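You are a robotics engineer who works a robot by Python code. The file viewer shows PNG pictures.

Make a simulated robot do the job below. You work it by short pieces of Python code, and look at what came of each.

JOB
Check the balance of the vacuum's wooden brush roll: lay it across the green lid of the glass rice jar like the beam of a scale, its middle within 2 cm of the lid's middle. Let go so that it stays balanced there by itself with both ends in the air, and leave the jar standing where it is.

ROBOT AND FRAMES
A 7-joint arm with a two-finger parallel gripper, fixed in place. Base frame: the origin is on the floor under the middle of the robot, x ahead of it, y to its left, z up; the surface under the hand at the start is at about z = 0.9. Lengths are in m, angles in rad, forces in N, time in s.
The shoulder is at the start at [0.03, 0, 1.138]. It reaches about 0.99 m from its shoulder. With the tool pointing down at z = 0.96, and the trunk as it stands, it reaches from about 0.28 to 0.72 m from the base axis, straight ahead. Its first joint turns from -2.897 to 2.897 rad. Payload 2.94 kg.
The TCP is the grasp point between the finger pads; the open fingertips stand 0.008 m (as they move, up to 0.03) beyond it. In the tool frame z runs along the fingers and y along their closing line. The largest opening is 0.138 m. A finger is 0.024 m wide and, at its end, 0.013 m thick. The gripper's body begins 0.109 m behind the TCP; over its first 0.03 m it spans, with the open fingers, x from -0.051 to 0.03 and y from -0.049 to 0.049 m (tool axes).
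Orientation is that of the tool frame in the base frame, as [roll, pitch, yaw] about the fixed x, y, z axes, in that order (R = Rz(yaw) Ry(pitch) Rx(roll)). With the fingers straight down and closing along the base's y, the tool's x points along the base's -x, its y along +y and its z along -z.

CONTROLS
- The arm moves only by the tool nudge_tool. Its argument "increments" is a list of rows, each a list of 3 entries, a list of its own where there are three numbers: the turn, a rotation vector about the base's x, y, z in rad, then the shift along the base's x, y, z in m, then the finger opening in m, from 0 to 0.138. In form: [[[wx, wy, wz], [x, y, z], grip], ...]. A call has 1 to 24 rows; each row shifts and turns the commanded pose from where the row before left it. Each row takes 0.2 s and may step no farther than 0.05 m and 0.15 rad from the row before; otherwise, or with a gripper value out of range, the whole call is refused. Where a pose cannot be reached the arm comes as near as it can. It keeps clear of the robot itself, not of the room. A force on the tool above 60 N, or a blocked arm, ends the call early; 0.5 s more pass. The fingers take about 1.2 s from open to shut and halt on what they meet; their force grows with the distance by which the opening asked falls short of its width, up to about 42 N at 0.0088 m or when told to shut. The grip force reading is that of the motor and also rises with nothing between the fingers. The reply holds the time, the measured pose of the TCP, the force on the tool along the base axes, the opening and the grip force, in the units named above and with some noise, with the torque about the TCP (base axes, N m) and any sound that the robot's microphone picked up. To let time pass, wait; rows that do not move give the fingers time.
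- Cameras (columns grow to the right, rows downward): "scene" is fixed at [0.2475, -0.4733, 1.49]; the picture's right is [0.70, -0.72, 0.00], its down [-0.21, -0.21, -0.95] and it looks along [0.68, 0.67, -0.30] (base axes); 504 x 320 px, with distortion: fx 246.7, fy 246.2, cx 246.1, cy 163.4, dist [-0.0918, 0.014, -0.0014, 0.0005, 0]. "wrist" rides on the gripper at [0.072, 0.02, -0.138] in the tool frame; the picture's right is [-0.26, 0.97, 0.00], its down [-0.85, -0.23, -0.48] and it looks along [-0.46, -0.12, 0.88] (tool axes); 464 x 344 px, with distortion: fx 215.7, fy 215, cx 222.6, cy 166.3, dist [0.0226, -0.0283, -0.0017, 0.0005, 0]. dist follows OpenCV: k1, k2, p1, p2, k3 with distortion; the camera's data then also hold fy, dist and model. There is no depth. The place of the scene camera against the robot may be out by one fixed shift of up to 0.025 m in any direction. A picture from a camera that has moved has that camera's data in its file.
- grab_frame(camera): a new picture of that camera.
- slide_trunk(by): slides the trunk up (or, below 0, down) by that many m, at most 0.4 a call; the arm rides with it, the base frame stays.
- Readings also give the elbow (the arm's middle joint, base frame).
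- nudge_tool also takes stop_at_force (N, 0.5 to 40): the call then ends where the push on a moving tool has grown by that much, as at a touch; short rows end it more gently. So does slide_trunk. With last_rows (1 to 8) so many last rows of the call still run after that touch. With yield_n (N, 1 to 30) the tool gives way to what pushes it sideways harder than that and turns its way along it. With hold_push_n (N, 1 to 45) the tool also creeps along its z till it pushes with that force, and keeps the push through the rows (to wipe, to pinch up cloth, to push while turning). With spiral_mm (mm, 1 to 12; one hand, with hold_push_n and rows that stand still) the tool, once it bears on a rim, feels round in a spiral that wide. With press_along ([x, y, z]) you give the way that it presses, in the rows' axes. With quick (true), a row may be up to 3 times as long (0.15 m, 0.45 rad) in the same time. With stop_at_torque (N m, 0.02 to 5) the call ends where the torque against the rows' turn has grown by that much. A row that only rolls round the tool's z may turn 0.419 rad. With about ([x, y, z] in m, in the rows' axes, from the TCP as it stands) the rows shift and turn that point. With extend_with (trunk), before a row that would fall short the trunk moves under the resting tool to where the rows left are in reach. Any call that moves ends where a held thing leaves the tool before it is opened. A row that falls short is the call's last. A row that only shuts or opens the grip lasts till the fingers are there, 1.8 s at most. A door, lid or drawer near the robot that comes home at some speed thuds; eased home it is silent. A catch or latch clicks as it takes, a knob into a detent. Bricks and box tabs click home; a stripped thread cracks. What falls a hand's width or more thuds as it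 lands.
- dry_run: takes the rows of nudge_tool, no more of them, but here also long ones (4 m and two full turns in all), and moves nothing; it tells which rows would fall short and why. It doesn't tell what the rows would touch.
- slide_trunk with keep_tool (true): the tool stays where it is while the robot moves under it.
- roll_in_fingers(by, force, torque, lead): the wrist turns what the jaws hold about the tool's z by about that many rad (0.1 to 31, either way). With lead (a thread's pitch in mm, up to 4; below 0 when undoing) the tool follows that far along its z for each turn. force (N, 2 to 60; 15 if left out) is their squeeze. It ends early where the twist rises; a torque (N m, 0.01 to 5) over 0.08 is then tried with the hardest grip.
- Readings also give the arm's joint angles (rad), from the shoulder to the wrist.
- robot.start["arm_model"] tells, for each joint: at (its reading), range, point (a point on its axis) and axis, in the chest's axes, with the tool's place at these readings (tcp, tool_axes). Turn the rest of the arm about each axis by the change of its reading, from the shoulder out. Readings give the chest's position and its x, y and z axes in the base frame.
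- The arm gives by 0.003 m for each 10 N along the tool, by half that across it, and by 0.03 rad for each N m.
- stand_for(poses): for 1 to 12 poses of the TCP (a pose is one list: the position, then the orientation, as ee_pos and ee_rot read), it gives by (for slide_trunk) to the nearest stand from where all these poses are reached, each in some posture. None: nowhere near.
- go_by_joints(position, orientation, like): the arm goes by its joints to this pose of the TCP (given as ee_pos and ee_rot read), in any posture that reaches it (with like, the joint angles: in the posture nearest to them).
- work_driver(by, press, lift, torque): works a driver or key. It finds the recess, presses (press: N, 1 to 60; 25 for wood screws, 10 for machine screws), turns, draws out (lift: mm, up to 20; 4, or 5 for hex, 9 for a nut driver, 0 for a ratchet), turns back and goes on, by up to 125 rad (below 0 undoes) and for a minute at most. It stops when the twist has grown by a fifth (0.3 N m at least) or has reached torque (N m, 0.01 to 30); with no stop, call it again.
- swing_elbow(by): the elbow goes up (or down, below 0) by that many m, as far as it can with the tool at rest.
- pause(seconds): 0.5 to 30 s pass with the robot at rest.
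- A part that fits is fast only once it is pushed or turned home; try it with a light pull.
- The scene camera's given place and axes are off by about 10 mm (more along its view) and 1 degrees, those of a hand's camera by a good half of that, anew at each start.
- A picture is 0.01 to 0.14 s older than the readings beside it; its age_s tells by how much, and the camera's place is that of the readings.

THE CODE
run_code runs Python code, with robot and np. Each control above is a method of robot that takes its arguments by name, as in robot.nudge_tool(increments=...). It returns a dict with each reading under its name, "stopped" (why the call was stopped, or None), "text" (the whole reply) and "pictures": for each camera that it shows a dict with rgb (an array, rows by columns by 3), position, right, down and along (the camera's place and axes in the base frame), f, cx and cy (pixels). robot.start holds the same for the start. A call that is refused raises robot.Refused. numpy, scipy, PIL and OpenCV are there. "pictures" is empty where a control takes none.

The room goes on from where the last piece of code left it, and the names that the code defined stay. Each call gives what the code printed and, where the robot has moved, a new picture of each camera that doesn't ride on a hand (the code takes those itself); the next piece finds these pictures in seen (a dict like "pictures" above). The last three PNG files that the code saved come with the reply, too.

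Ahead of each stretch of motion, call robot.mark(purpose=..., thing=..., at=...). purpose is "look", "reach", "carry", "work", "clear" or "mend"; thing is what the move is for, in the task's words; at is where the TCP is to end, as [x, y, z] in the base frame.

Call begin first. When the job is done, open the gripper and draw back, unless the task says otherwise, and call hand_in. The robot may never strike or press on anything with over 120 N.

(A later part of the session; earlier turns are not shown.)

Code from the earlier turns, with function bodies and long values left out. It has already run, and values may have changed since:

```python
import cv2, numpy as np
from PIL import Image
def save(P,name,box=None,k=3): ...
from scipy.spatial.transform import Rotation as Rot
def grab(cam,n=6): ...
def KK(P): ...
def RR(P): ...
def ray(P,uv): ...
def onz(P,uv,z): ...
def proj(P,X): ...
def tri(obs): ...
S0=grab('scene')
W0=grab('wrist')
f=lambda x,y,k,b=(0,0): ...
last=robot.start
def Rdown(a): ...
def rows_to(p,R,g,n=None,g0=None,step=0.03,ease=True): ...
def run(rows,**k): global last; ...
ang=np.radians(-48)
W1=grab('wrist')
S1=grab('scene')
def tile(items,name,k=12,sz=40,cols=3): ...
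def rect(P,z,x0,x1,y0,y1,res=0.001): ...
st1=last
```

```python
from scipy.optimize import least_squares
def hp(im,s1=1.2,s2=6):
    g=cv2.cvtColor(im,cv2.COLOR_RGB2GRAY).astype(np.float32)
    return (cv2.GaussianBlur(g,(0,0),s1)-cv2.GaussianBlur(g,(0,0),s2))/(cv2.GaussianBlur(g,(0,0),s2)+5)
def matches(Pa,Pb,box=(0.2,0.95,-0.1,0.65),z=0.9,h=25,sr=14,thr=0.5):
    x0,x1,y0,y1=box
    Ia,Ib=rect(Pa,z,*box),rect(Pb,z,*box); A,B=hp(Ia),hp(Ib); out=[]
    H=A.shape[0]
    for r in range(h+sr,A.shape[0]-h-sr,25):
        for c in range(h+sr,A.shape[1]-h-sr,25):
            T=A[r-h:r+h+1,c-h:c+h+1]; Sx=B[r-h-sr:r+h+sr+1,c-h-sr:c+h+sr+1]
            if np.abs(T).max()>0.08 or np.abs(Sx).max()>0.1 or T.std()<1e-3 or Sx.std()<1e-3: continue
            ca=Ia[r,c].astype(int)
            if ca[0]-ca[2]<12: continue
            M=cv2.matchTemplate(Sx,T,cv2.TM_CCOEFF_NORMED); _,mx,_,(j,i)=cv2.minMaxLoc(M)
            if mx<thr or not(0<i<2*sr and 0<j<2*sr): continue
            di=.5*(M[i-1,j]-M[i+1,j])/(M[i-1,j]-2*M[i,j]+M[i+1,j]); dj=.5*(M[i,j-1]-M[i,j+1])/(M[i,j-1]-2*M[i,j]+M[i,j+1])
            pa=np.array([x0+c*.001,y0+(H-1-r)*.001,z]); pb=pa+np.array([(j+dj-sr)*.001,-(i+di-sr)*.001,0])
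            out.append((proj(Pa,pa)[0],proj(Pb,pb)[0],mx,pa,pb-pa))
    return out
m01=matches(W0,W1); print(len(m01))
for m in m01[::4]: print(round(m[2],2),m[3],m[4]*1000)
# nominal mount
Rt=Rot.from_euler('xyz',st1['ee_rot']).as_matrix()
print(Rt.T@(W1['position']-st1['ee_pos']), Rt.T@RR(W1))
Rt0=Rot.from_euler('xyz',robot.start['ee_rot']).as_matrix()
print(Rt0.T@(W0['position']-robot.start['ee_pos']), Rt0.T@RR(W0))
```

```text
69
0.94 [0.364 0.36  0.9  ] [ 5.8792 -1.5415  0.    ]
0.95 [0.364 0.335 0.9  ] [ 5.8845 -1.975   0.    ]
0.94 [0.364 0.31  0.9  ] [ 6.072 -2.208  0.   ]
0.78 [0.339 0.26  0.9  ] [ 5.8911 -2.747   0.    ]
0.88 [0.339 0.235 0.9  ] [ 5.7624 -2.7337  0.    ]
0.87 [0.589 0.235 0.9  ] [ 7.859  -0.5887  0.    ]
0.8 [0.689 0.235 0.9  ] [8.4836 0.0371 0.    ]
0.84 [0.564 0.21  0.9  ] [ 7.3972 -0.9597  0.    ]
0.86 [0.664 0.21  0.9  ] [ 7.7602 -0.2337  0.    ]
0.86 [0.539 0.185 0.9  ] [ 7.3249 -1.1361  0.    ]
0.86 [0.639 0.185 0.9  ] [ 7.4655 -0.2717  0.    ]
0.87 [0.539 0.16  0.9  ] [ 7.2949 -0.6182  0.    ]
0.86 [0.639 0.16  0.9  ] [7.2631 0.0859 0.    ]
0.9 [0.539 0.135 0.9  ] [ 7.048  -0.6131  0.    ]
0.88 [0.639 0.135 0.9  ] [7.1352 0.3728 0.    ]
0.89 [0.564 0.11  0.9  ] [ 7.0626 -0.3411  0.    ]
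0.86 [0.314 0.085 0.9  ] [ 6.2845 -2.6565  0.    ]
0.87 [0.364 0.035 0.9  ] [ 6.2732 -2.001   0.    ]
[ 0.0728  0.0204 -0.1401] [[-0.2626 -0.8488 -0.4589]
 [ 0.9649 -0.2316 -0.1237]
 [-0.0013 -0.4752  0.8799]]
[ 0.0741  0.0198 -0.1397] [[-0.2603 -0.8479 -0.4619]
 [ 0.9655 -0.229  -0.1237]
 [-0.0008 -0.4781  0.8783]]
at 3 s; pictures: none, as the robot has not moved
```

```python
for i in range(4):
    w=robot.grab_frame(camera='wrist'); print(w.keys(), w['pictures']['wrist']['position'],w['pictures']['wrist']['along'])
def orth(M):
    U,_,V=np.linalg.svd(M);return U@V
Mc=orth(Rt.T@RR(W1)+Rt0.T@RR(W0)); tc=(Rt.T@(W1['position']-st1['ee_pos'])+Rt0.T@(W0['position']-robot.start['ee_pos']))/2
def corr(P,x):
    Q=dict(P);R=orth(RR(P)); Q['position']=P['position']+R@x[3:6]; R2=R@Rot.from_rotvec(x[:3]).as_matrix()
    Q['right'],Q['down'],Q['along']=R2.T; return Q
PT=dict(W1);PT['position']=tc;PT['right'],PT['down'],PT['along']=Mc.T
fing=[(0.138,0,[f(275,52,9,(105,165)),f(402,268,9,(105,165)),f(672-576,82,9,(315,112)),f(690-576,364,9,(315,112))]),
      (0.08,1,[f(240,648-576,9,(150,143)),f(334,863-576,9,(150,143)),f(675-576,660-576,9,(265,115)),f(714-576,902-576,9,(265,115))])]
pairs=[(W0,W1,m01)]
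def res(x,verbose=False):
    r=[]
    for Pa,Pb,ms in pairs:
        A,B=corr(Pa,x),corr(Pb,x)
        e=np.array([(onz(A,m[0],x[6])-onz(B,m[1],x[6]))[:2] for m in ms])
        if verbose: print('tex',e.mean(0),e.std(0))
        em=e.mean(0)
        r+=list(((e-em)/0.0006).ravel())+list(em/0.0012)
    Q=corr(PT,x)
    for wd,i,uv in fing:
        zt=x[8+i];hw=x[7]
        X=np.array([[hw,-wd/2,zt],[-hw,-wd/2,zt],[hw,wd/2,zt],[-hw,wd/2,zt]])
        e=proj(Q,X)-np.array(uv)
        if verbose: print('fing',e.ravel())
        r+=list(e.ravel()/0.6)
    r+=list(x[:3]/0.008)+list(x[3:6]/0.005)+[(x[7]-0.012)/0.001,(x[8]-0.008)/0.0015]
    return np.array(r)
x0=np.r_[np.zeros(6),0.9,0.012,0.008,0.02]; res(x0,True)
sol=least_squares(res,x0,x_scale=0.01,loss='soft_l1'); xc=sol.x; print(xc); res(xc,True)
print(np.sqrt(np.diag(np.linalg.inv(sol.jac.T@sol.jac))))
```

```text
dict_keys(['stopped', 'text', 'taken', 'pictures']) [0.4497 0.4273 1.1598] [ 0.2151 -0.4215 -0.881 ]
dict_keys(['stopped', 'text', 'taken', 'pictures']) [0.4497 0.4273 1.1598] [ 0.2151 -0.4215 -0.881 ]
dict_keys(['stopped', 'text', 'taken', 'pictures']) [0.4497 0.4273 1.1598] [ 0.2151 -0.4215 -0.881 ]
dict_keys(['stopped', 'text', 'taken', 'pictures']) [0.4497 0.4273 1.1598] [ 0.2151 -0.4215 -0.881 ]
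tex [-0.0069  0.0012] [0.0009 0.0011]
fing [ -1.9744  -1.3682  -3.03    -1.2159 -12.7778   3.5142 -12.6012   1.9677]
fing [-5.1781  3.2    -5.3209  3.4409 -7.3211  5.2415 -6.8896  5.4028]
[-0.01    0.0014  0.0102 -0.0053 -0.0013  0.0083  0.896   0.0118  0.0076
  0.0259]
tex [0.0021 0.0008] [0.0001 0.0001]
fing [ 0.2305 -0.2112 -0.2459  0.3457  0.1016  0.25   -0.4202 -0.1731]
fing [ 0.1124 -0.317  -0.1016 -0.1226  0.0065  0.0578  0.1411  0.3574]
[0.0008 0.0016 0.0028 0.0003 0.0008 0.0015 0.0017 0.0002 0.0016 0.0017]
at 3 s; pictures: none, as the robot has not moved
```

```python
C1=corr(W1,xc); C0=corr(W0,xc)
e=np.array([(onz(C0,m[0],xc[6])-onz(C1,m[1],xc[6])) for m in m01]).mean(0); C0['position']=C0['position']-e
A1=[f(190,258,16,(185,48)),f(368,203,16,(185,48)),f(580,130,16,(185,48))]
B1=[f(440,825,16,(205,135)),f(592,856,16,(205,135)),f(744,770,16,(205,135))]
A0=[f(690,165,11,(265,65)),f(797,245,11,(265,65))];B0=[f(170,797,11,(265,65)),f(265,858,11,(265,65))]
a,ea=tri([(C0,np.mean(A0,0)),(C1,(np.array(A1[0])+A1[2])/2)]);b,eb=tri([(C0,np.mean(B0,0)),(C1,(np.array(B1[0])+B1[2])/2)])
print(a,ea,b,eb)
zc=(a[2]+b[2])/2
for z in (zc-0.003,zc,zc+0.003):
    pa=[onz(C1,u,z) for u in (A1[0],A1[2])];pb=[onz(C1,u,z) for u in (B1[0],B1[2])]
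    a=np.mean(pa,0);b=np.mean(pb,0)
    print(z,'w',np.linalg.norm(pa[0]-pa[1]),np.linalg.norm(pb[0]-pb[1]),'mid',(a+b)/2,'L',np.linalg.norm(a-b),np.degrees(np.arctan2(*(b-a)[[1,0]])))
print('ridge',tri([(C0,f(768,215,11,(265,65))),(C1,A1[1])]),tri([(C0,f(228,848,11,(265,65))),(C1,B1[1])]))
print('bristle extents',onz(C1,f(303,715,8,(175,45)),zc),onz(C1,f(578,710,8,(175,45)),zc))
```

```text
[0.4402 0.408  0.9173] [0.0003, 0.0003] [0.5374 0.2962 0.9203] [0.0006, 0.0006]
0.9157691431570539 w 0.025022158522621313 0.025244688904372297 mid [0.4901 0.3506 0.9158] L 0.15148577579633718 -48.94600595830904
0.9187691431570539 w 0.024704233227381987 0.02492393619369428 mid [0.4895 0.3515 0.9188] L 0.14956103537272175 -48.94600595830904
0.9217691431570539 w 0.02438630793214274 0.02460318348301621 mid [0.489  0.3524 0.9218] L 0.14763629494910627 -48.946005958309044
ridge (array([0.44  , 0.4077, 0.9283]), [0.0, 0.0]) (array([0.5374, 0.2959, 0.9292]), [0.0002, 0.0002])
bristle extents [0.4757 0.3411 0.9188] [0.5105 0.359  0.9188]
at 3 s; pictures: none, as the robot has not moved
```

```python
ang=np.radians(-48.9)
robot.mark(purpose='reach',thing='wooden brush roll',at=[0.4898,0.351,0.939])
run(rows_to([0.4898,0.351,0.939],Rdown(ang),0.064,g0=0.08,n=7))
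st2=last
W2=grab('wrist');S2=grab('scene'); save(W2,'w.png'); save(W2,'w1.png',(160,10,300,250),5); save(S2,'s2.png',(100,205,170,265),14)
```

```text
clock: 5.0
ee_pos: [0.4907, 0.3515, 0.9404]
ee_rot: [-3.139, 0.008, 2.287]
contact_force: [0.8, -1.0, 0.7]
moment: [0.0, 0.0, -0.04]
width: 0.0627
grip_force: 0.1
joint angles: [-0.672, 0.749, -0.026, 1.414, 0.014, 0.981, 1.501]
elbow: [0.24, 0.1635, 1.38]
joints allow a turn about the tool's z of: [2.094, -5.061]
trunk travel left (down, up): [-0.358, 0.095]
chest position: [0.0003, 0.0, 1.138]
chest axes: [[1.0, 0.0, 0.0], [0.0, 1.0, 0.0], [0.0, 0.0, 1.0]]
at 5 s; pictures: scene, w.png, w1.png, s2.png
```

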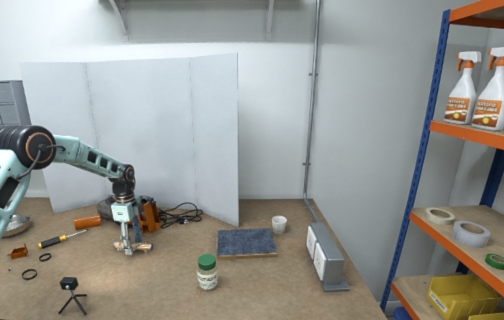

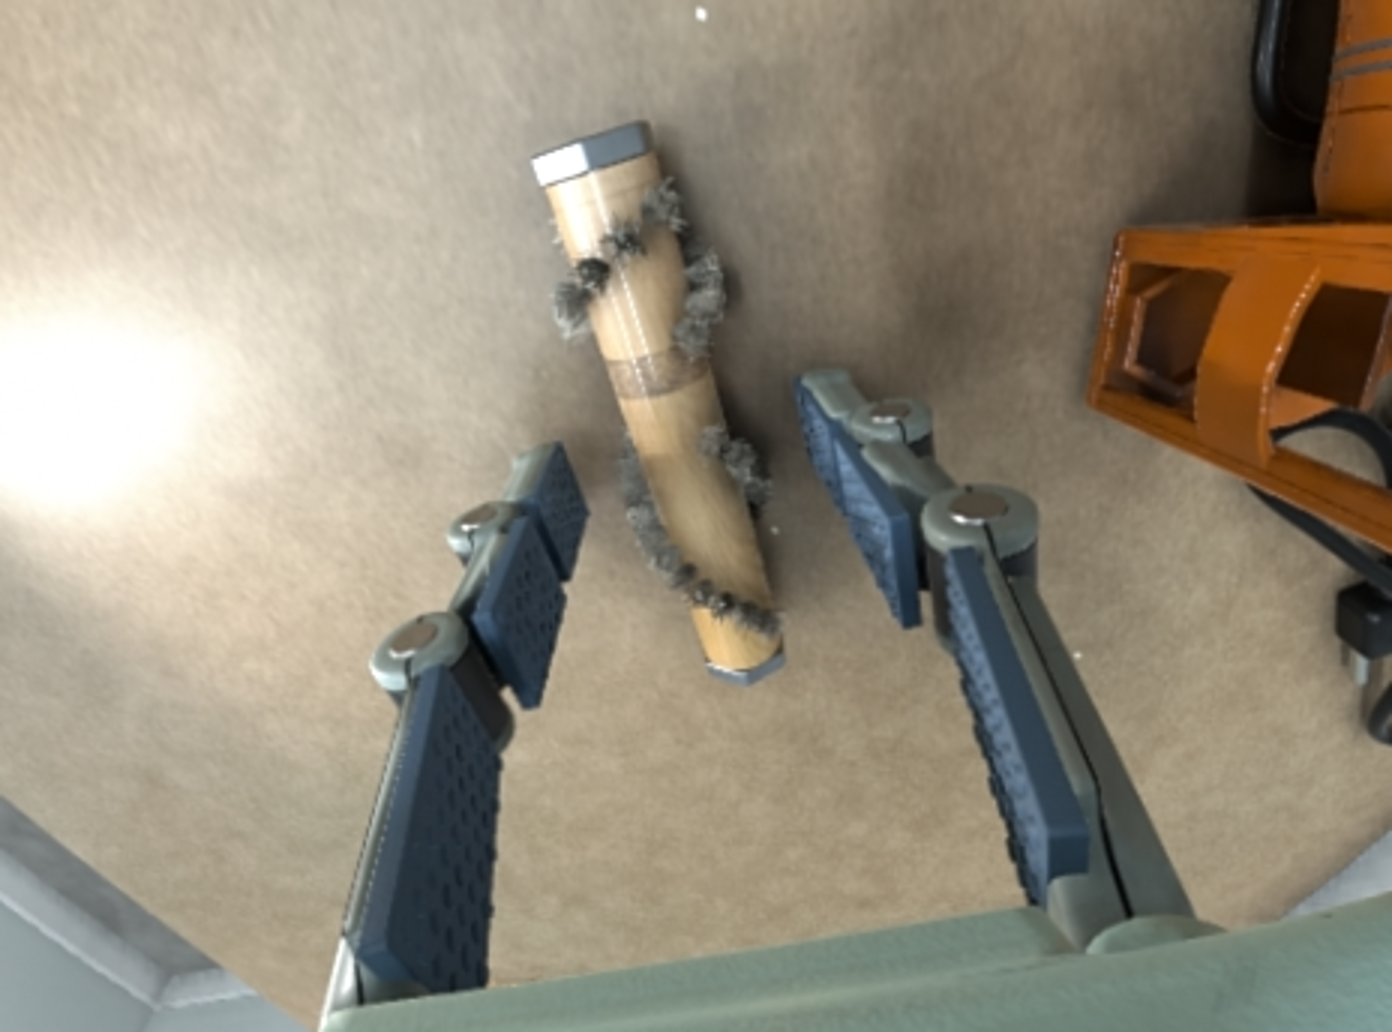

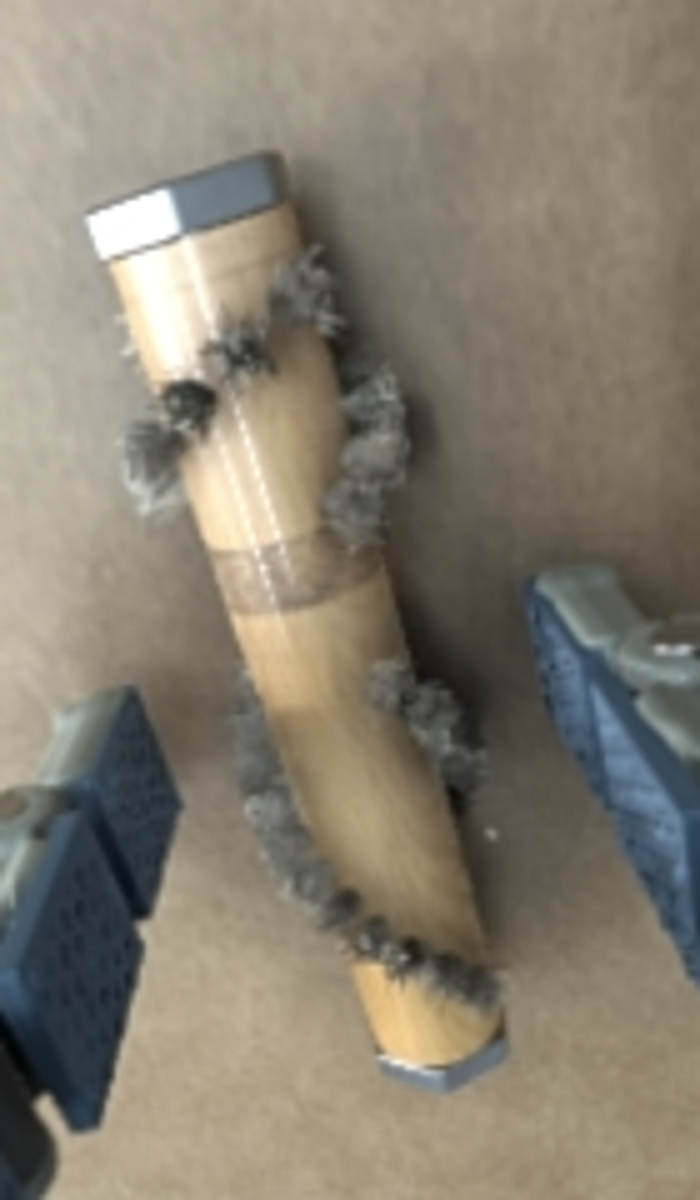

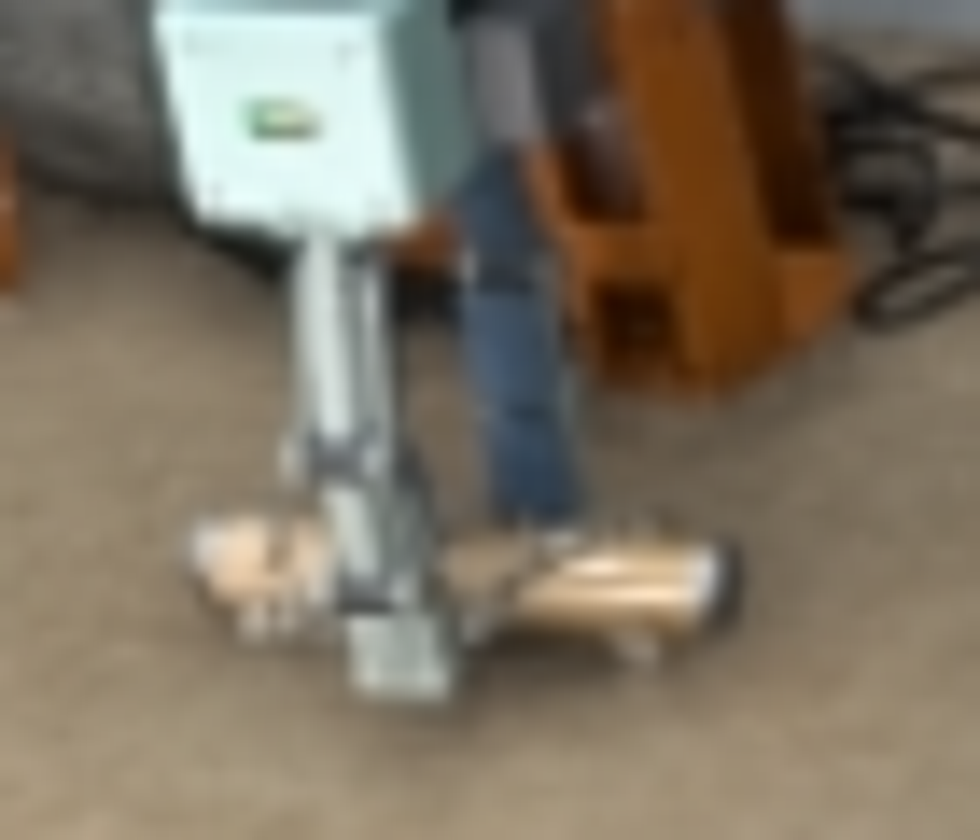

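```python
C2=corr(W2,xc); CT=corr(PT,xc)
g5=lambda x,y:f(x,y,5,(160,10))
A2=[g5(84,215),g5(168,181),g5(281,149)];B2=[g5(380,1076),g5(444,1094),g5(510,1057)]
for i in range(3): print(tri([(C1,A1[i]),(C2,A2[i])]),tri([(C1,B1[i]),(C2,B2[i])]))
print('speck',tri([(C1,f(700,100,3)),(C2,f(701,14,3))]),tri([(C1,f(712,275,16,(205,135))),(C2,g5(491,834))]))
for z in (0.018,0.022,0.026):
    pa=[onz(CT,u,z) for u in (A2[0],A2[2])];pb=[onz(CT,u,z) for u in (B2[0],B2[2])]
    a=np.mean(pa,0);b=np.mean(pb,0)
    print(z,'w',np.linalg.norm(pa[0]-pa[1]),np.linalg.norm(pb[0]-pb[1]),a,b,'mid',(a+b)/2,'L',np.linalg.norm(a-b))
for u in (g5(133,687),g5(184,803)): 
    o,d=ray(CT,u); print('tip',o+d*(-0.0316-o[1])/d[1])
```

```text
(array([0.4313, 0.3991, 0.9178]), [0.0003, 0.0003]) (array([0.5262, 0.2922, 0.9269]), [0.0002, 0.0002])
(array([0.4398, 0.4071, 0.9221]), [0.0002, 0.0002]) (array([0.536 , 0.2976, 0.932 ]), [0.0, 0.0])
(array([0.4499, 0.4157, 0.8968]), [0.0001, 0.0001]) (array([0.5435, 0.3084, 0.9298]), [0.0001, 0.0001])
speck (array([0.452 , 0.4397, 0.8873]), [0.0001, 0.0001]) (array([0.5291, 0.3346, 0.904 ]), [0.0002, 0.0002])
0.018 w 0.025176965194413717 0.024404725680985673 [ 0.0762 -0.0003  0.018 ] [-0.0733 -0.0003  0.018 ] mid [ 0.0015 -0.0003  0.018 ] L 0.14950465099503943
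0.022 w 0.02584821450747151 0.025055386124856818 [ 0.0763 -0.0007  0.022 ] [-0.0772 -0.0006  0.022 ] mid [-0.0004 -0.0007  0.022 ] L 0.15349063157309706
0.026 w 0.026519463820529308 0.025706046568727967 [ 0.0764 -0.0011  0.026 ] [-0.0811 -0.001   0.026 ] mid [-0.0023 -0.001   0.026 ] L 0.15747661215115466
tip [ 0.012  -0.0316  0.0265]
tip [-0.012  -0.0316  0.0294]
at 5 s; pictures: none, as the robot has not moved
```

```python
Z=[0,0,0]
run([[Z,Z,0.054],[Z,Z,0.046],[Z,Z,0.040],[Z,Z,0.033]])
if last['grip_force']<6:
    run([[Z,Z,0.027],[Z,Z,0.021]])
W3=grab('wrist'); save(W3,'w1.png',(160,10,300,250),5)
```

```text
clock: 6.8
ee_pos: [0.4906, 0.3515, 0.9405]
ee_rot: [-3.139, 0.008, 2.287]
contact_force: [0.2, 0.3, -1.0]
mean force: [0.15, -0.04, -0.16]
moment: [0.0, 0.01, 0.01]
width: 0.038
grip_force: 16.4
joint angles: [-0.672, 0.749, -0.026, 1.414, 0.014, 0.981, 1.501]
elbow: [0.24, 0.1635, 1.38]
joints allow a turn about the tool's z of: [2.094, -5.061]
trunk travel left (down, up): [-0.358, 0.095]
chest position: [0.0003, 0.0, 1.138]
chest axes: [[1.0, 0.0, 0.0], [0.0, 1.0, 0.0], [0.0, 0.0, 1.0]]
at 7 s; pictures: scene, w1.png
```

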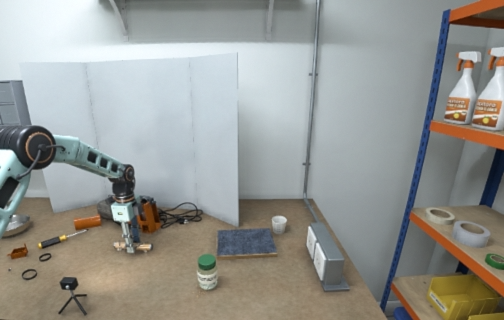

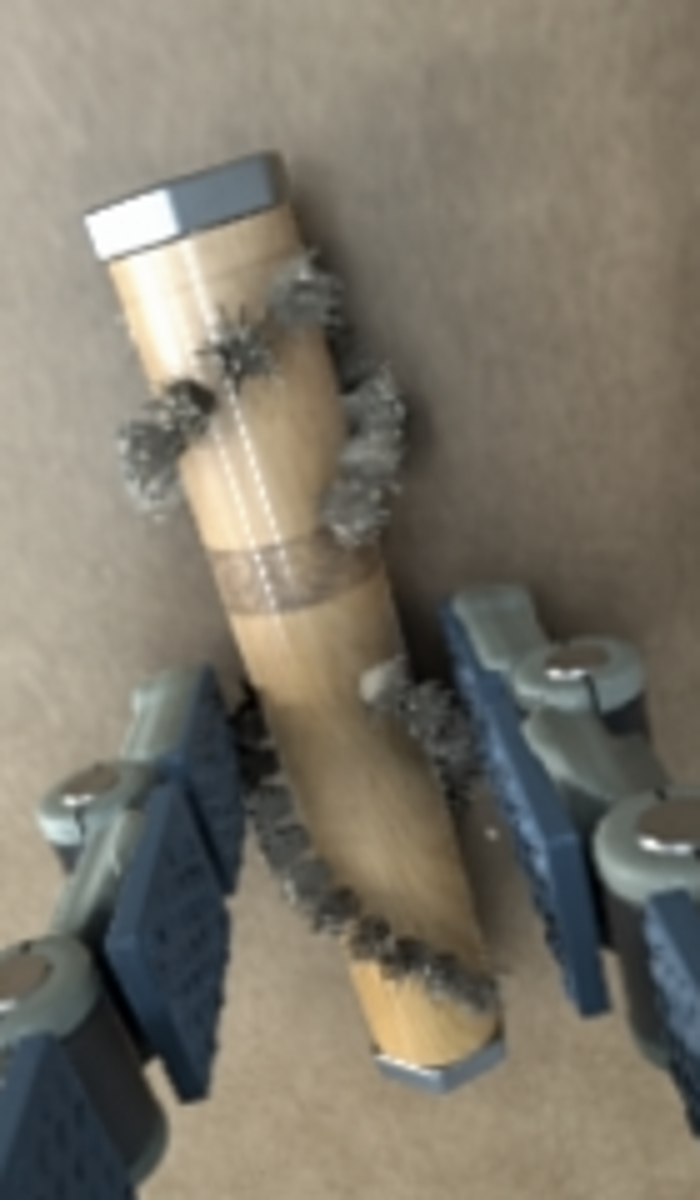

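```python
lid0=f(374,566,12,(145,155))
for z in (0.99,0.995,1.0): print(onz(C0,lid0,z))
print('jar base W1',onz(C1,f(587,887,3),0.903),' W0',onz(C0,f(547,543,3),0.903))
im=cv2.resize(W3['rgb'],None,fx=3,fy=3,interpolation=cv2.INTER_CUBIC)
th=np.linspace(0,2*np.pi,40)
Rm=Rdown(ang).as_matrix()
for fr in (0,0.15,0.3,0.45,0.6):
    p=np.array([0.59,0.022,1.10])+fr*np.array([-0.1,0.33,0])
    X=(np.c_[0.59+0.026*np.cos(th),0.022+0.026*np.sin(th),0.997+0*th]-p)@Rm
    cv2.polylines(im,[((proj(CT,X)+.5)*3).astype(np.int32)],True,(255,0,0),1)
Image.fromarray(im).save('w.png')
```

```text
[0.5896 0.0182 0.99  ]
[0.5861 0.0205 0.995 ]
[0.5827 0.0229 1.    ]
jar base W1 [0.589  0.0179 0.903 ]  W0 [0.5878 0.0198 0.903 ]
at 7 s; pictures: w.png
```

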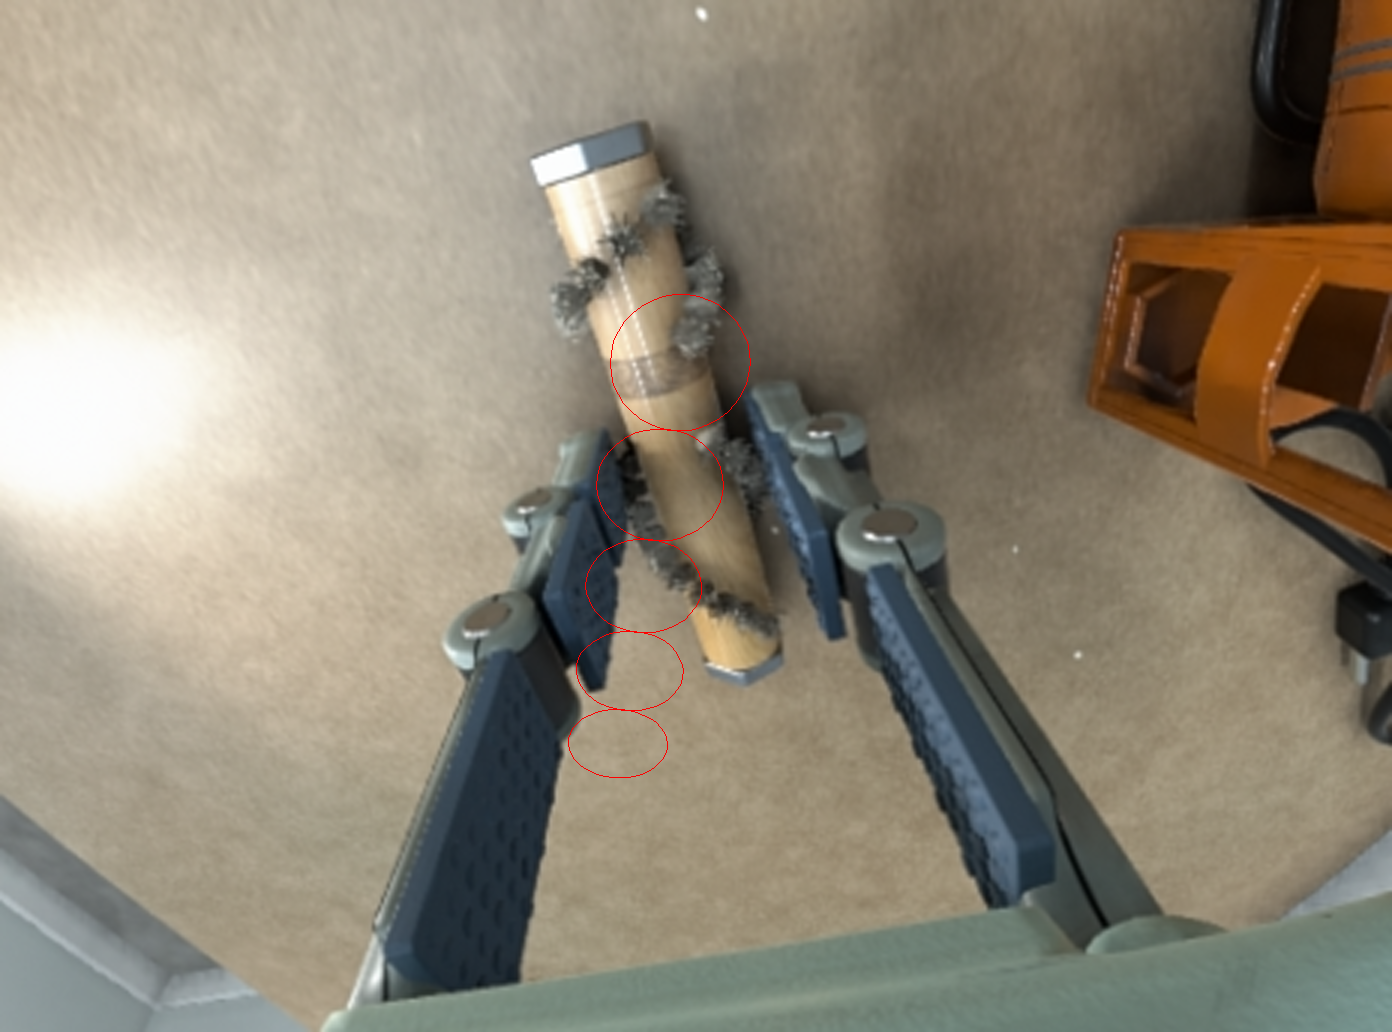

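```python
def bez(pts,n,g,R=None,ease=True):
    p0=np.array(last['ee_pos']);P=[p0]+[np.array(p,float) for p in pts]
    t=np.linspace(0,1,n+1); s=t*t*(3-2*t) if ease else t
    from math import comb
    m=len(P)-1; X=sum(comb(m,i)*((1-s)**(m-i)*s**i)[:,None]*P[i] for i in range(m+1))
    wv=(R*Rot.from_euler('xyz',last['ee_rot']).inv()).as_rotvec() if R is not None else np.zeros(3)
    return [[(wv*ds).tolist(),d.tolist(),g] for d,ds in zip(np.diff(X,axis=0),np.diff(s))]
st3=last
robot.mark(purpose='carry',thing='wooden brush roll',at=[0.588,0.019,1.032])
run(bez([[0.4906,0.3515,1.08],[0.515,0.27,1.095],[0.540,0.175,1.09]],13,0.033))
st4=last; W4=robot.grab_frame(camera='wrist')['pictures']['wrist']
if last['stopped'] is None and last['grip_force']>8:
    run(bez([[0.588,0.019,1.09],[0.588,0.019,1.062]],9,0.033))
st5=last; W5=grab('wrist');S5=grab('scene')
save(W4,'w.png');save(W5,'w1.png',(160,10,300,250),5); save(S5,'s2.png',(170,215,250,300),12)
```

```text
clock: 8.9
ee_pos: [0.5264, 0.2289, 1.089]
ee_rot: [-3.141, 0.004, 2.286]
contact_force: [0.2, -0.2, 0.2]
moment: [-0.01, 0.0, 0.0]
width: 0.0327
grip_force: 0.1
joint angles: [-0.48, 0.501, -0.065, 1.391, 0.03, 1.25, 1.271]
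elbow: [0.2131, 0.0912, 1.4384]
joints allow a turn about the tool's z of: [1.92, -4.887]
trunk travel left (down, up): [-0.358, 0.095]
chest position: [0.0004, -0.0001, 1.138]
chest axes: [[1.0, 0.0001, -0.0001], [-0.0001, 1.0, 0.0002], [0.0001, -0.0002, 1.0]]
stopped in row 10: the held thing left the tool; the commanded pose is now the measured one
at 10 s; pictures: scene, w.png, w1.png, s2.png
```

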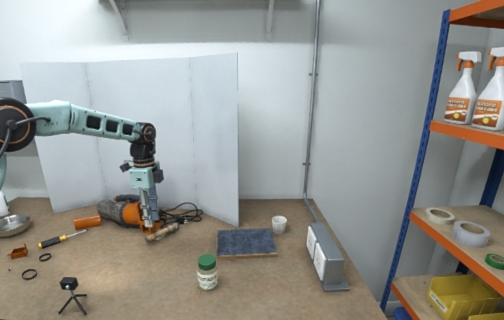

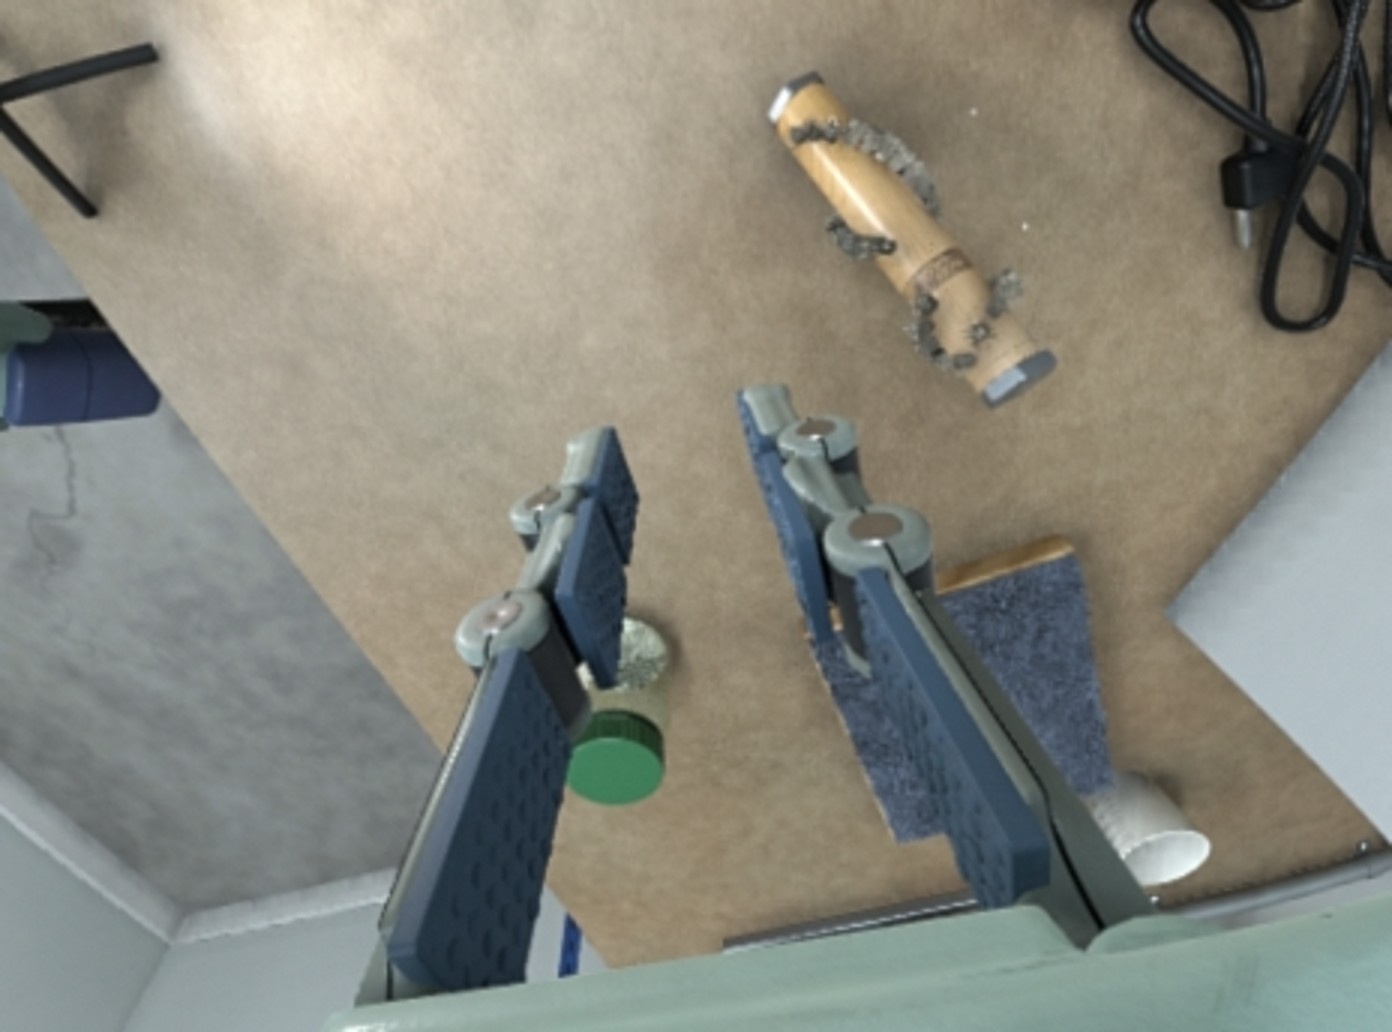

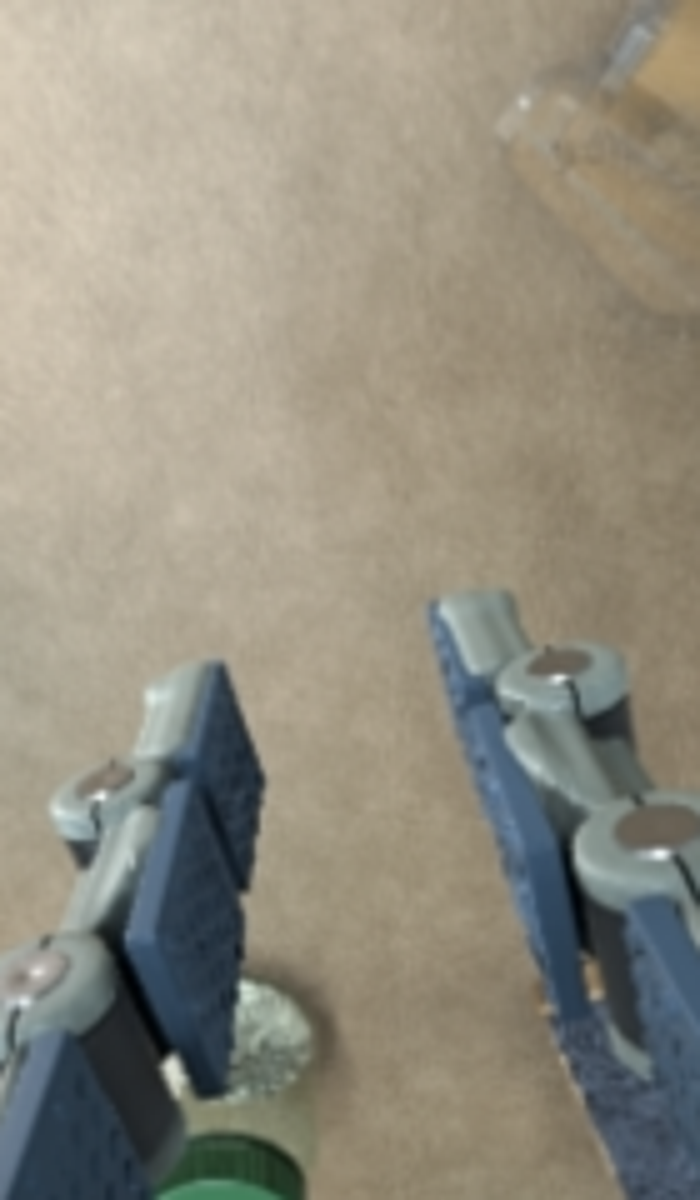

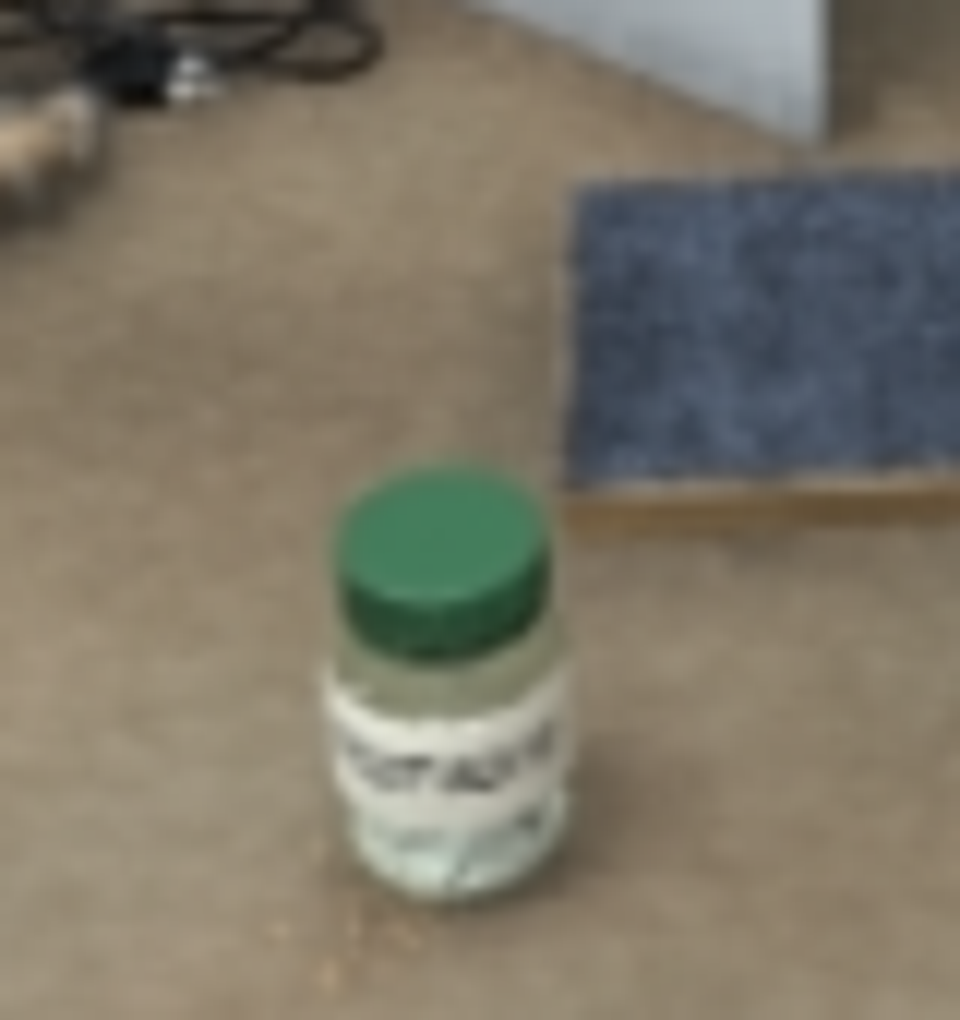

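```python
import time
Wa=robot.grab_frame(camera='wrist')['pictures']['wrist']; time.sleep(1.0)
W6=grab('wrist');S6=grab('scene')
print(np.abs(cv2.GaussianBlur(Wa['rgb'].astype(float)-W6['rgb'],(0,0),1.5)).max())
save(W6,'w.png'); save(W6,'w1.png',(245,0,385,140),8); save(S6,'s2.png',(90,185,250,305),8)
```

```text
36.168453901087844
at 10 s; pictures: w.png, w1.png, s2.png
```

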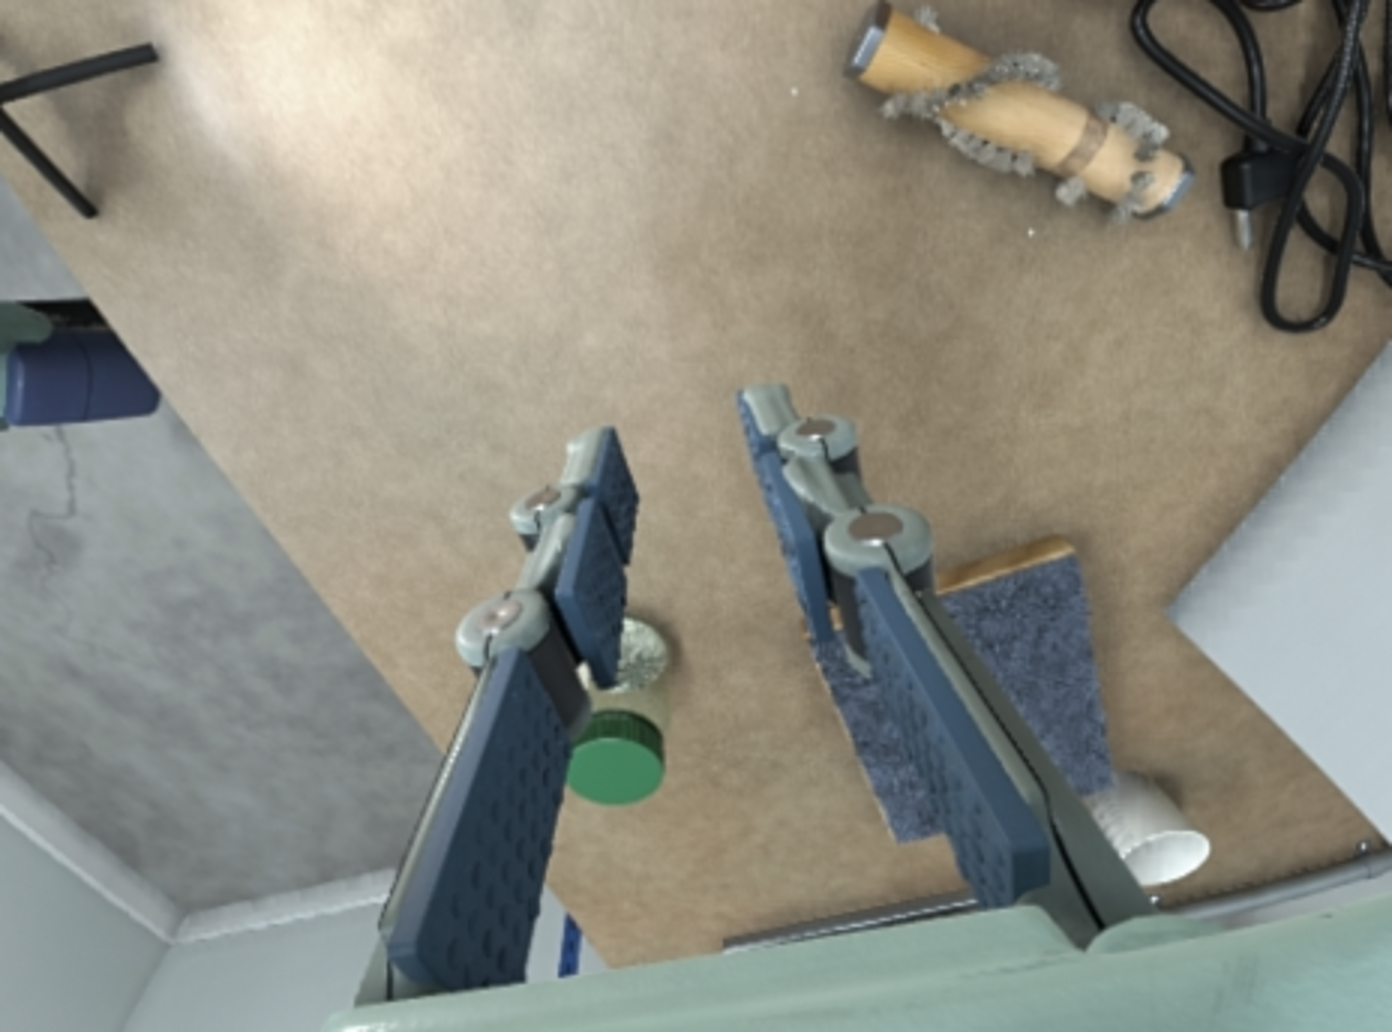

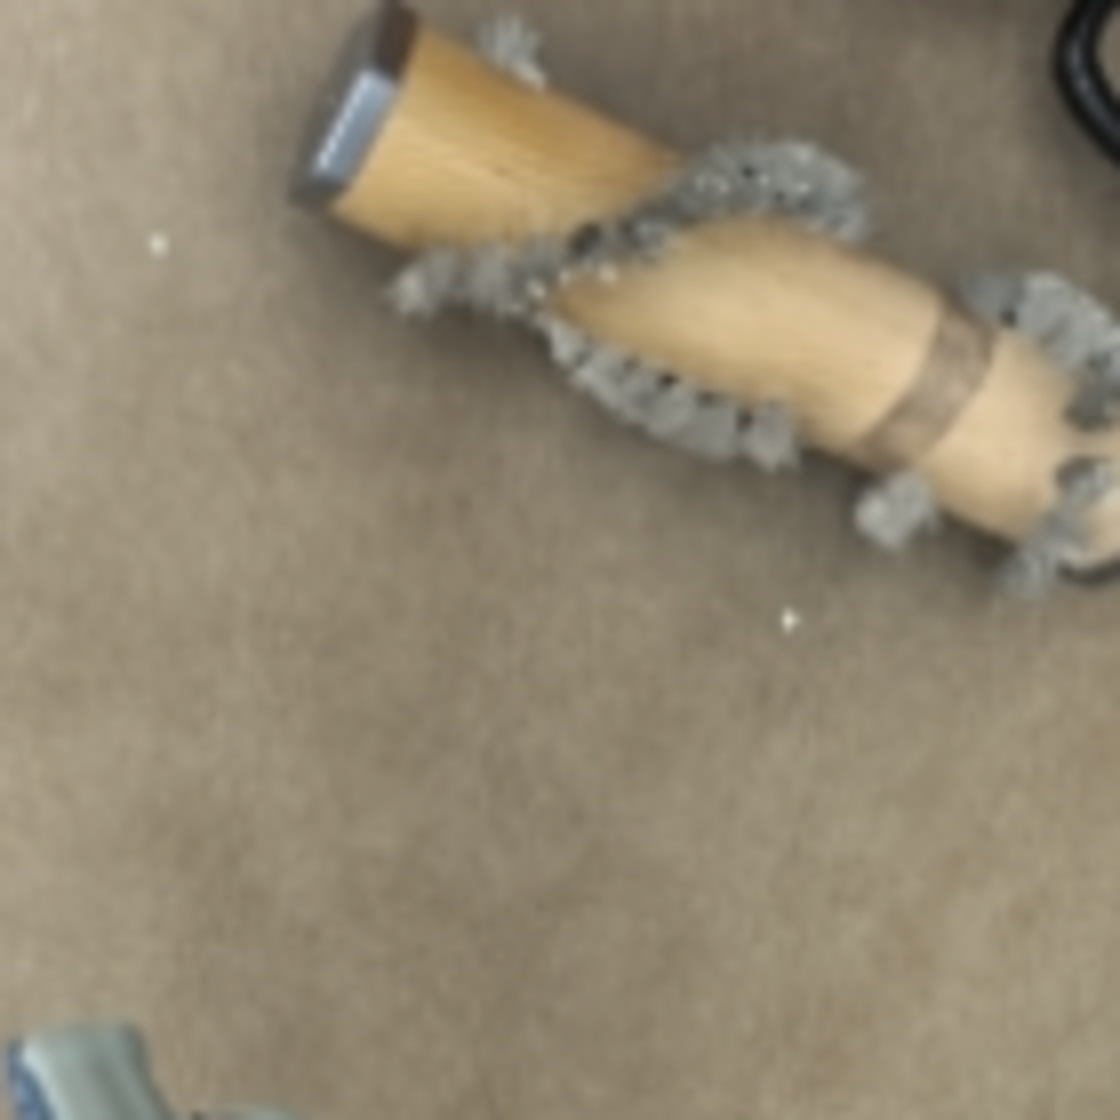

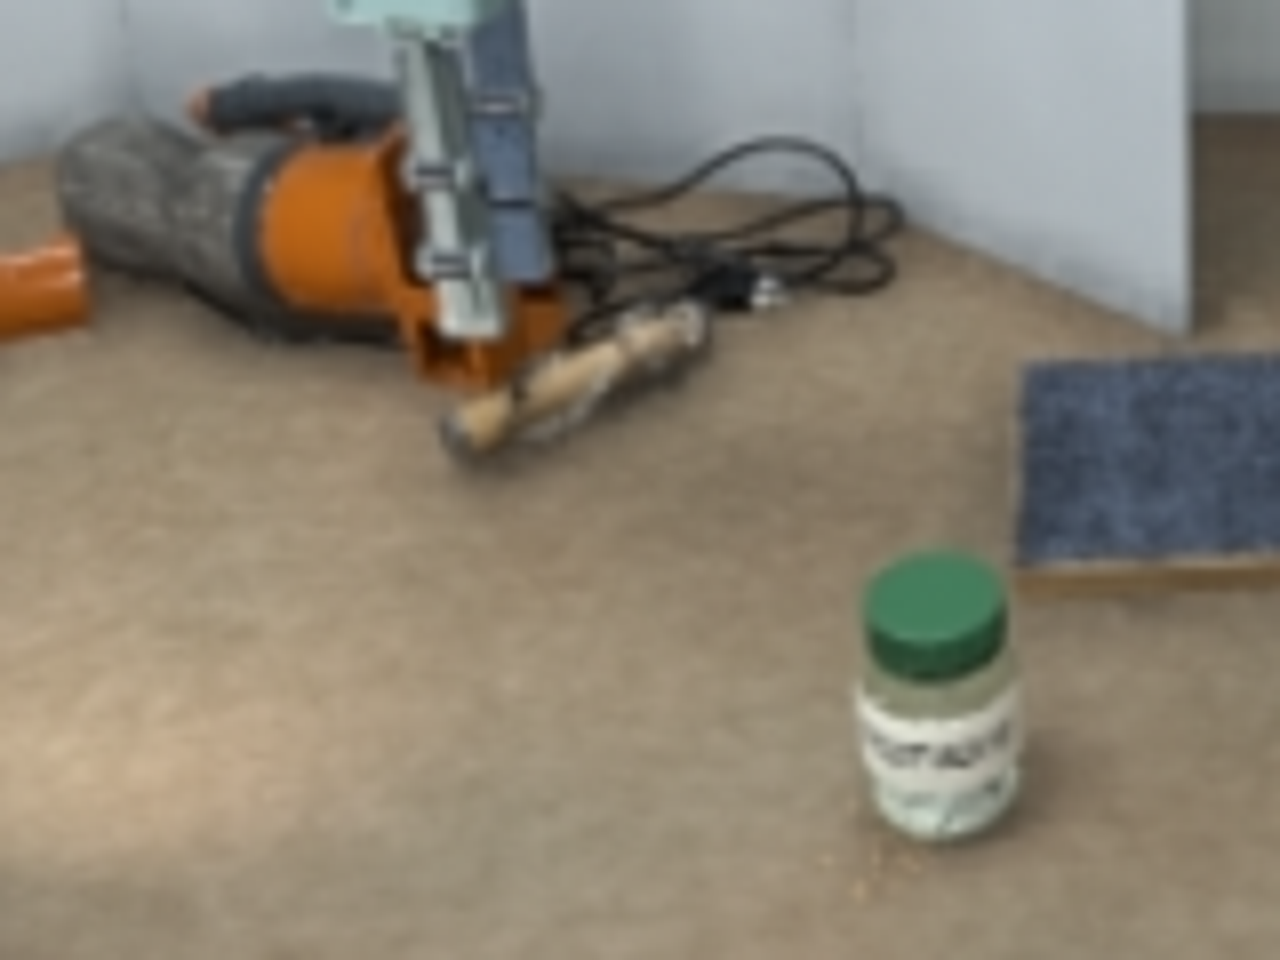

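```python
def oncyl(P,uv,c,ex,up,r):
    o,d=ray(P,uv); ey=np.cross(ex,up)
    M=np.array([ex,ey,up]); o=M@(o-c); d=M@d
    A=d[1]**2+d[2]**2;B=2*(o[1]*d[1]+o[2]*d[2]);C=o[1]**2+o[2]**2-r*r
    D=B*B-4*A*C; t=(-B-np.sqrt(max(D,0)))/(2*A); p=o+t*d
    return round(p[0],4),round(np.degrees(np.arctan2(p[1],p[2])),0),round(np.hypot(p[1],p[2]),4)
c=np.array([0.001,-0.0004,0.019]);ex=np.array([1.,0,0]);up=np.array([0,0,-1.])
for name,pts in dict(A1=[(305,290),(240,350),(188,405),(148,450),(150,490)],A2=[(355,515),(375,455),(380,410)],B2=[(390,685),(430,710),(455,745),(465,770)],B1=[(268,820),(285,845),(305,875),(335,905),(368,938),(405,958),(445,975),(480,990)]).items():
    print(name,[tuple(map(float,oncyl(CT,g5(*p),c,ex,up,0.017))) for p in pts])
print('groove',oncyl(CT,g5(280,545),c,ex,up,0.0125),oncyl(CT,g5(295,610),c,ex,up,0.0125))
print('ridge',oncyl(CT,A2[1],c,ex,up,0.0135),oncyl(CT,B2[1],c,ex,up,0.0135))
C6=corr(W6,xc)
W7=grab('wrist'); print(np.abs(cv2.GaussianBlur(W7['rgb'].astype(float)-W6['rgb'],(0,0),1.5)).max())
b=onz(C6,f(864,38,3),0.918);a=onz(C6,f(1172,190,3),0.918);print(a,b,(a+b)/2,np.linalg.norm(a-b),np.degrees(np.arctan2(*(a-b)[[1,0]])))
save(W7,'w1.png',(270,0,410,90),9)
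save(W1,'w2.png',(310,0,464,230),5); save(S0,'s2.png',(125,185,185,240),16)
```

```text
A1 [(0.0607, 43.0, 0.017), (0.057, 9.0, 0.017), (0.0527, -18.0, 0.017), (0.0483, -47.0, 0.017), (0.043, -59.0, 0.017)]
A2 [(0.0338, 38.0, 0.017), (0.0393, 61.0, 0.017), (0.0433, 83.0, 0.017)]
B2 [(0.0099, 33.0, 0.017), (0.0026, 54.0, 0.017), (-0.0063, 71.0, 0.017), (-0.0122, 79.0, 0.017)]
B1 [(-0.0091, -57.0, 0.017), (-0.0129, -48.0, 0.017), (-0.018, -40.0, 0.017), (-0.0232, -26.0, 0.017), (-0.0298, -14.0, 0.017), (-0.0348, 2.0, 0.017), (-0.0407, 20.0, 0.017), (-0.0474, 38.0, 0.017)]
groove (np.float64(0.0325), np.float64(0.0), np.float64(0.0125)) (np.float64(0.0234), np.float64(-2.0), np.float64(0.0125))
ridge (np.float64(0.0754), np.float64(-0.0), np.float64(0.0135)) (np.float64(-0.0684), np.float64(-1.0), np.float64(0.0135))
7.713285368438384
[0.6899 0.3679 0.918 ] [0.5428 0.3556 0.918 ] [0.6163 0.3618 0.918 ] 0.14759432480573348 4.784043454041184
at 10 s; pictures: w1.png, w2.png, s2.png
```

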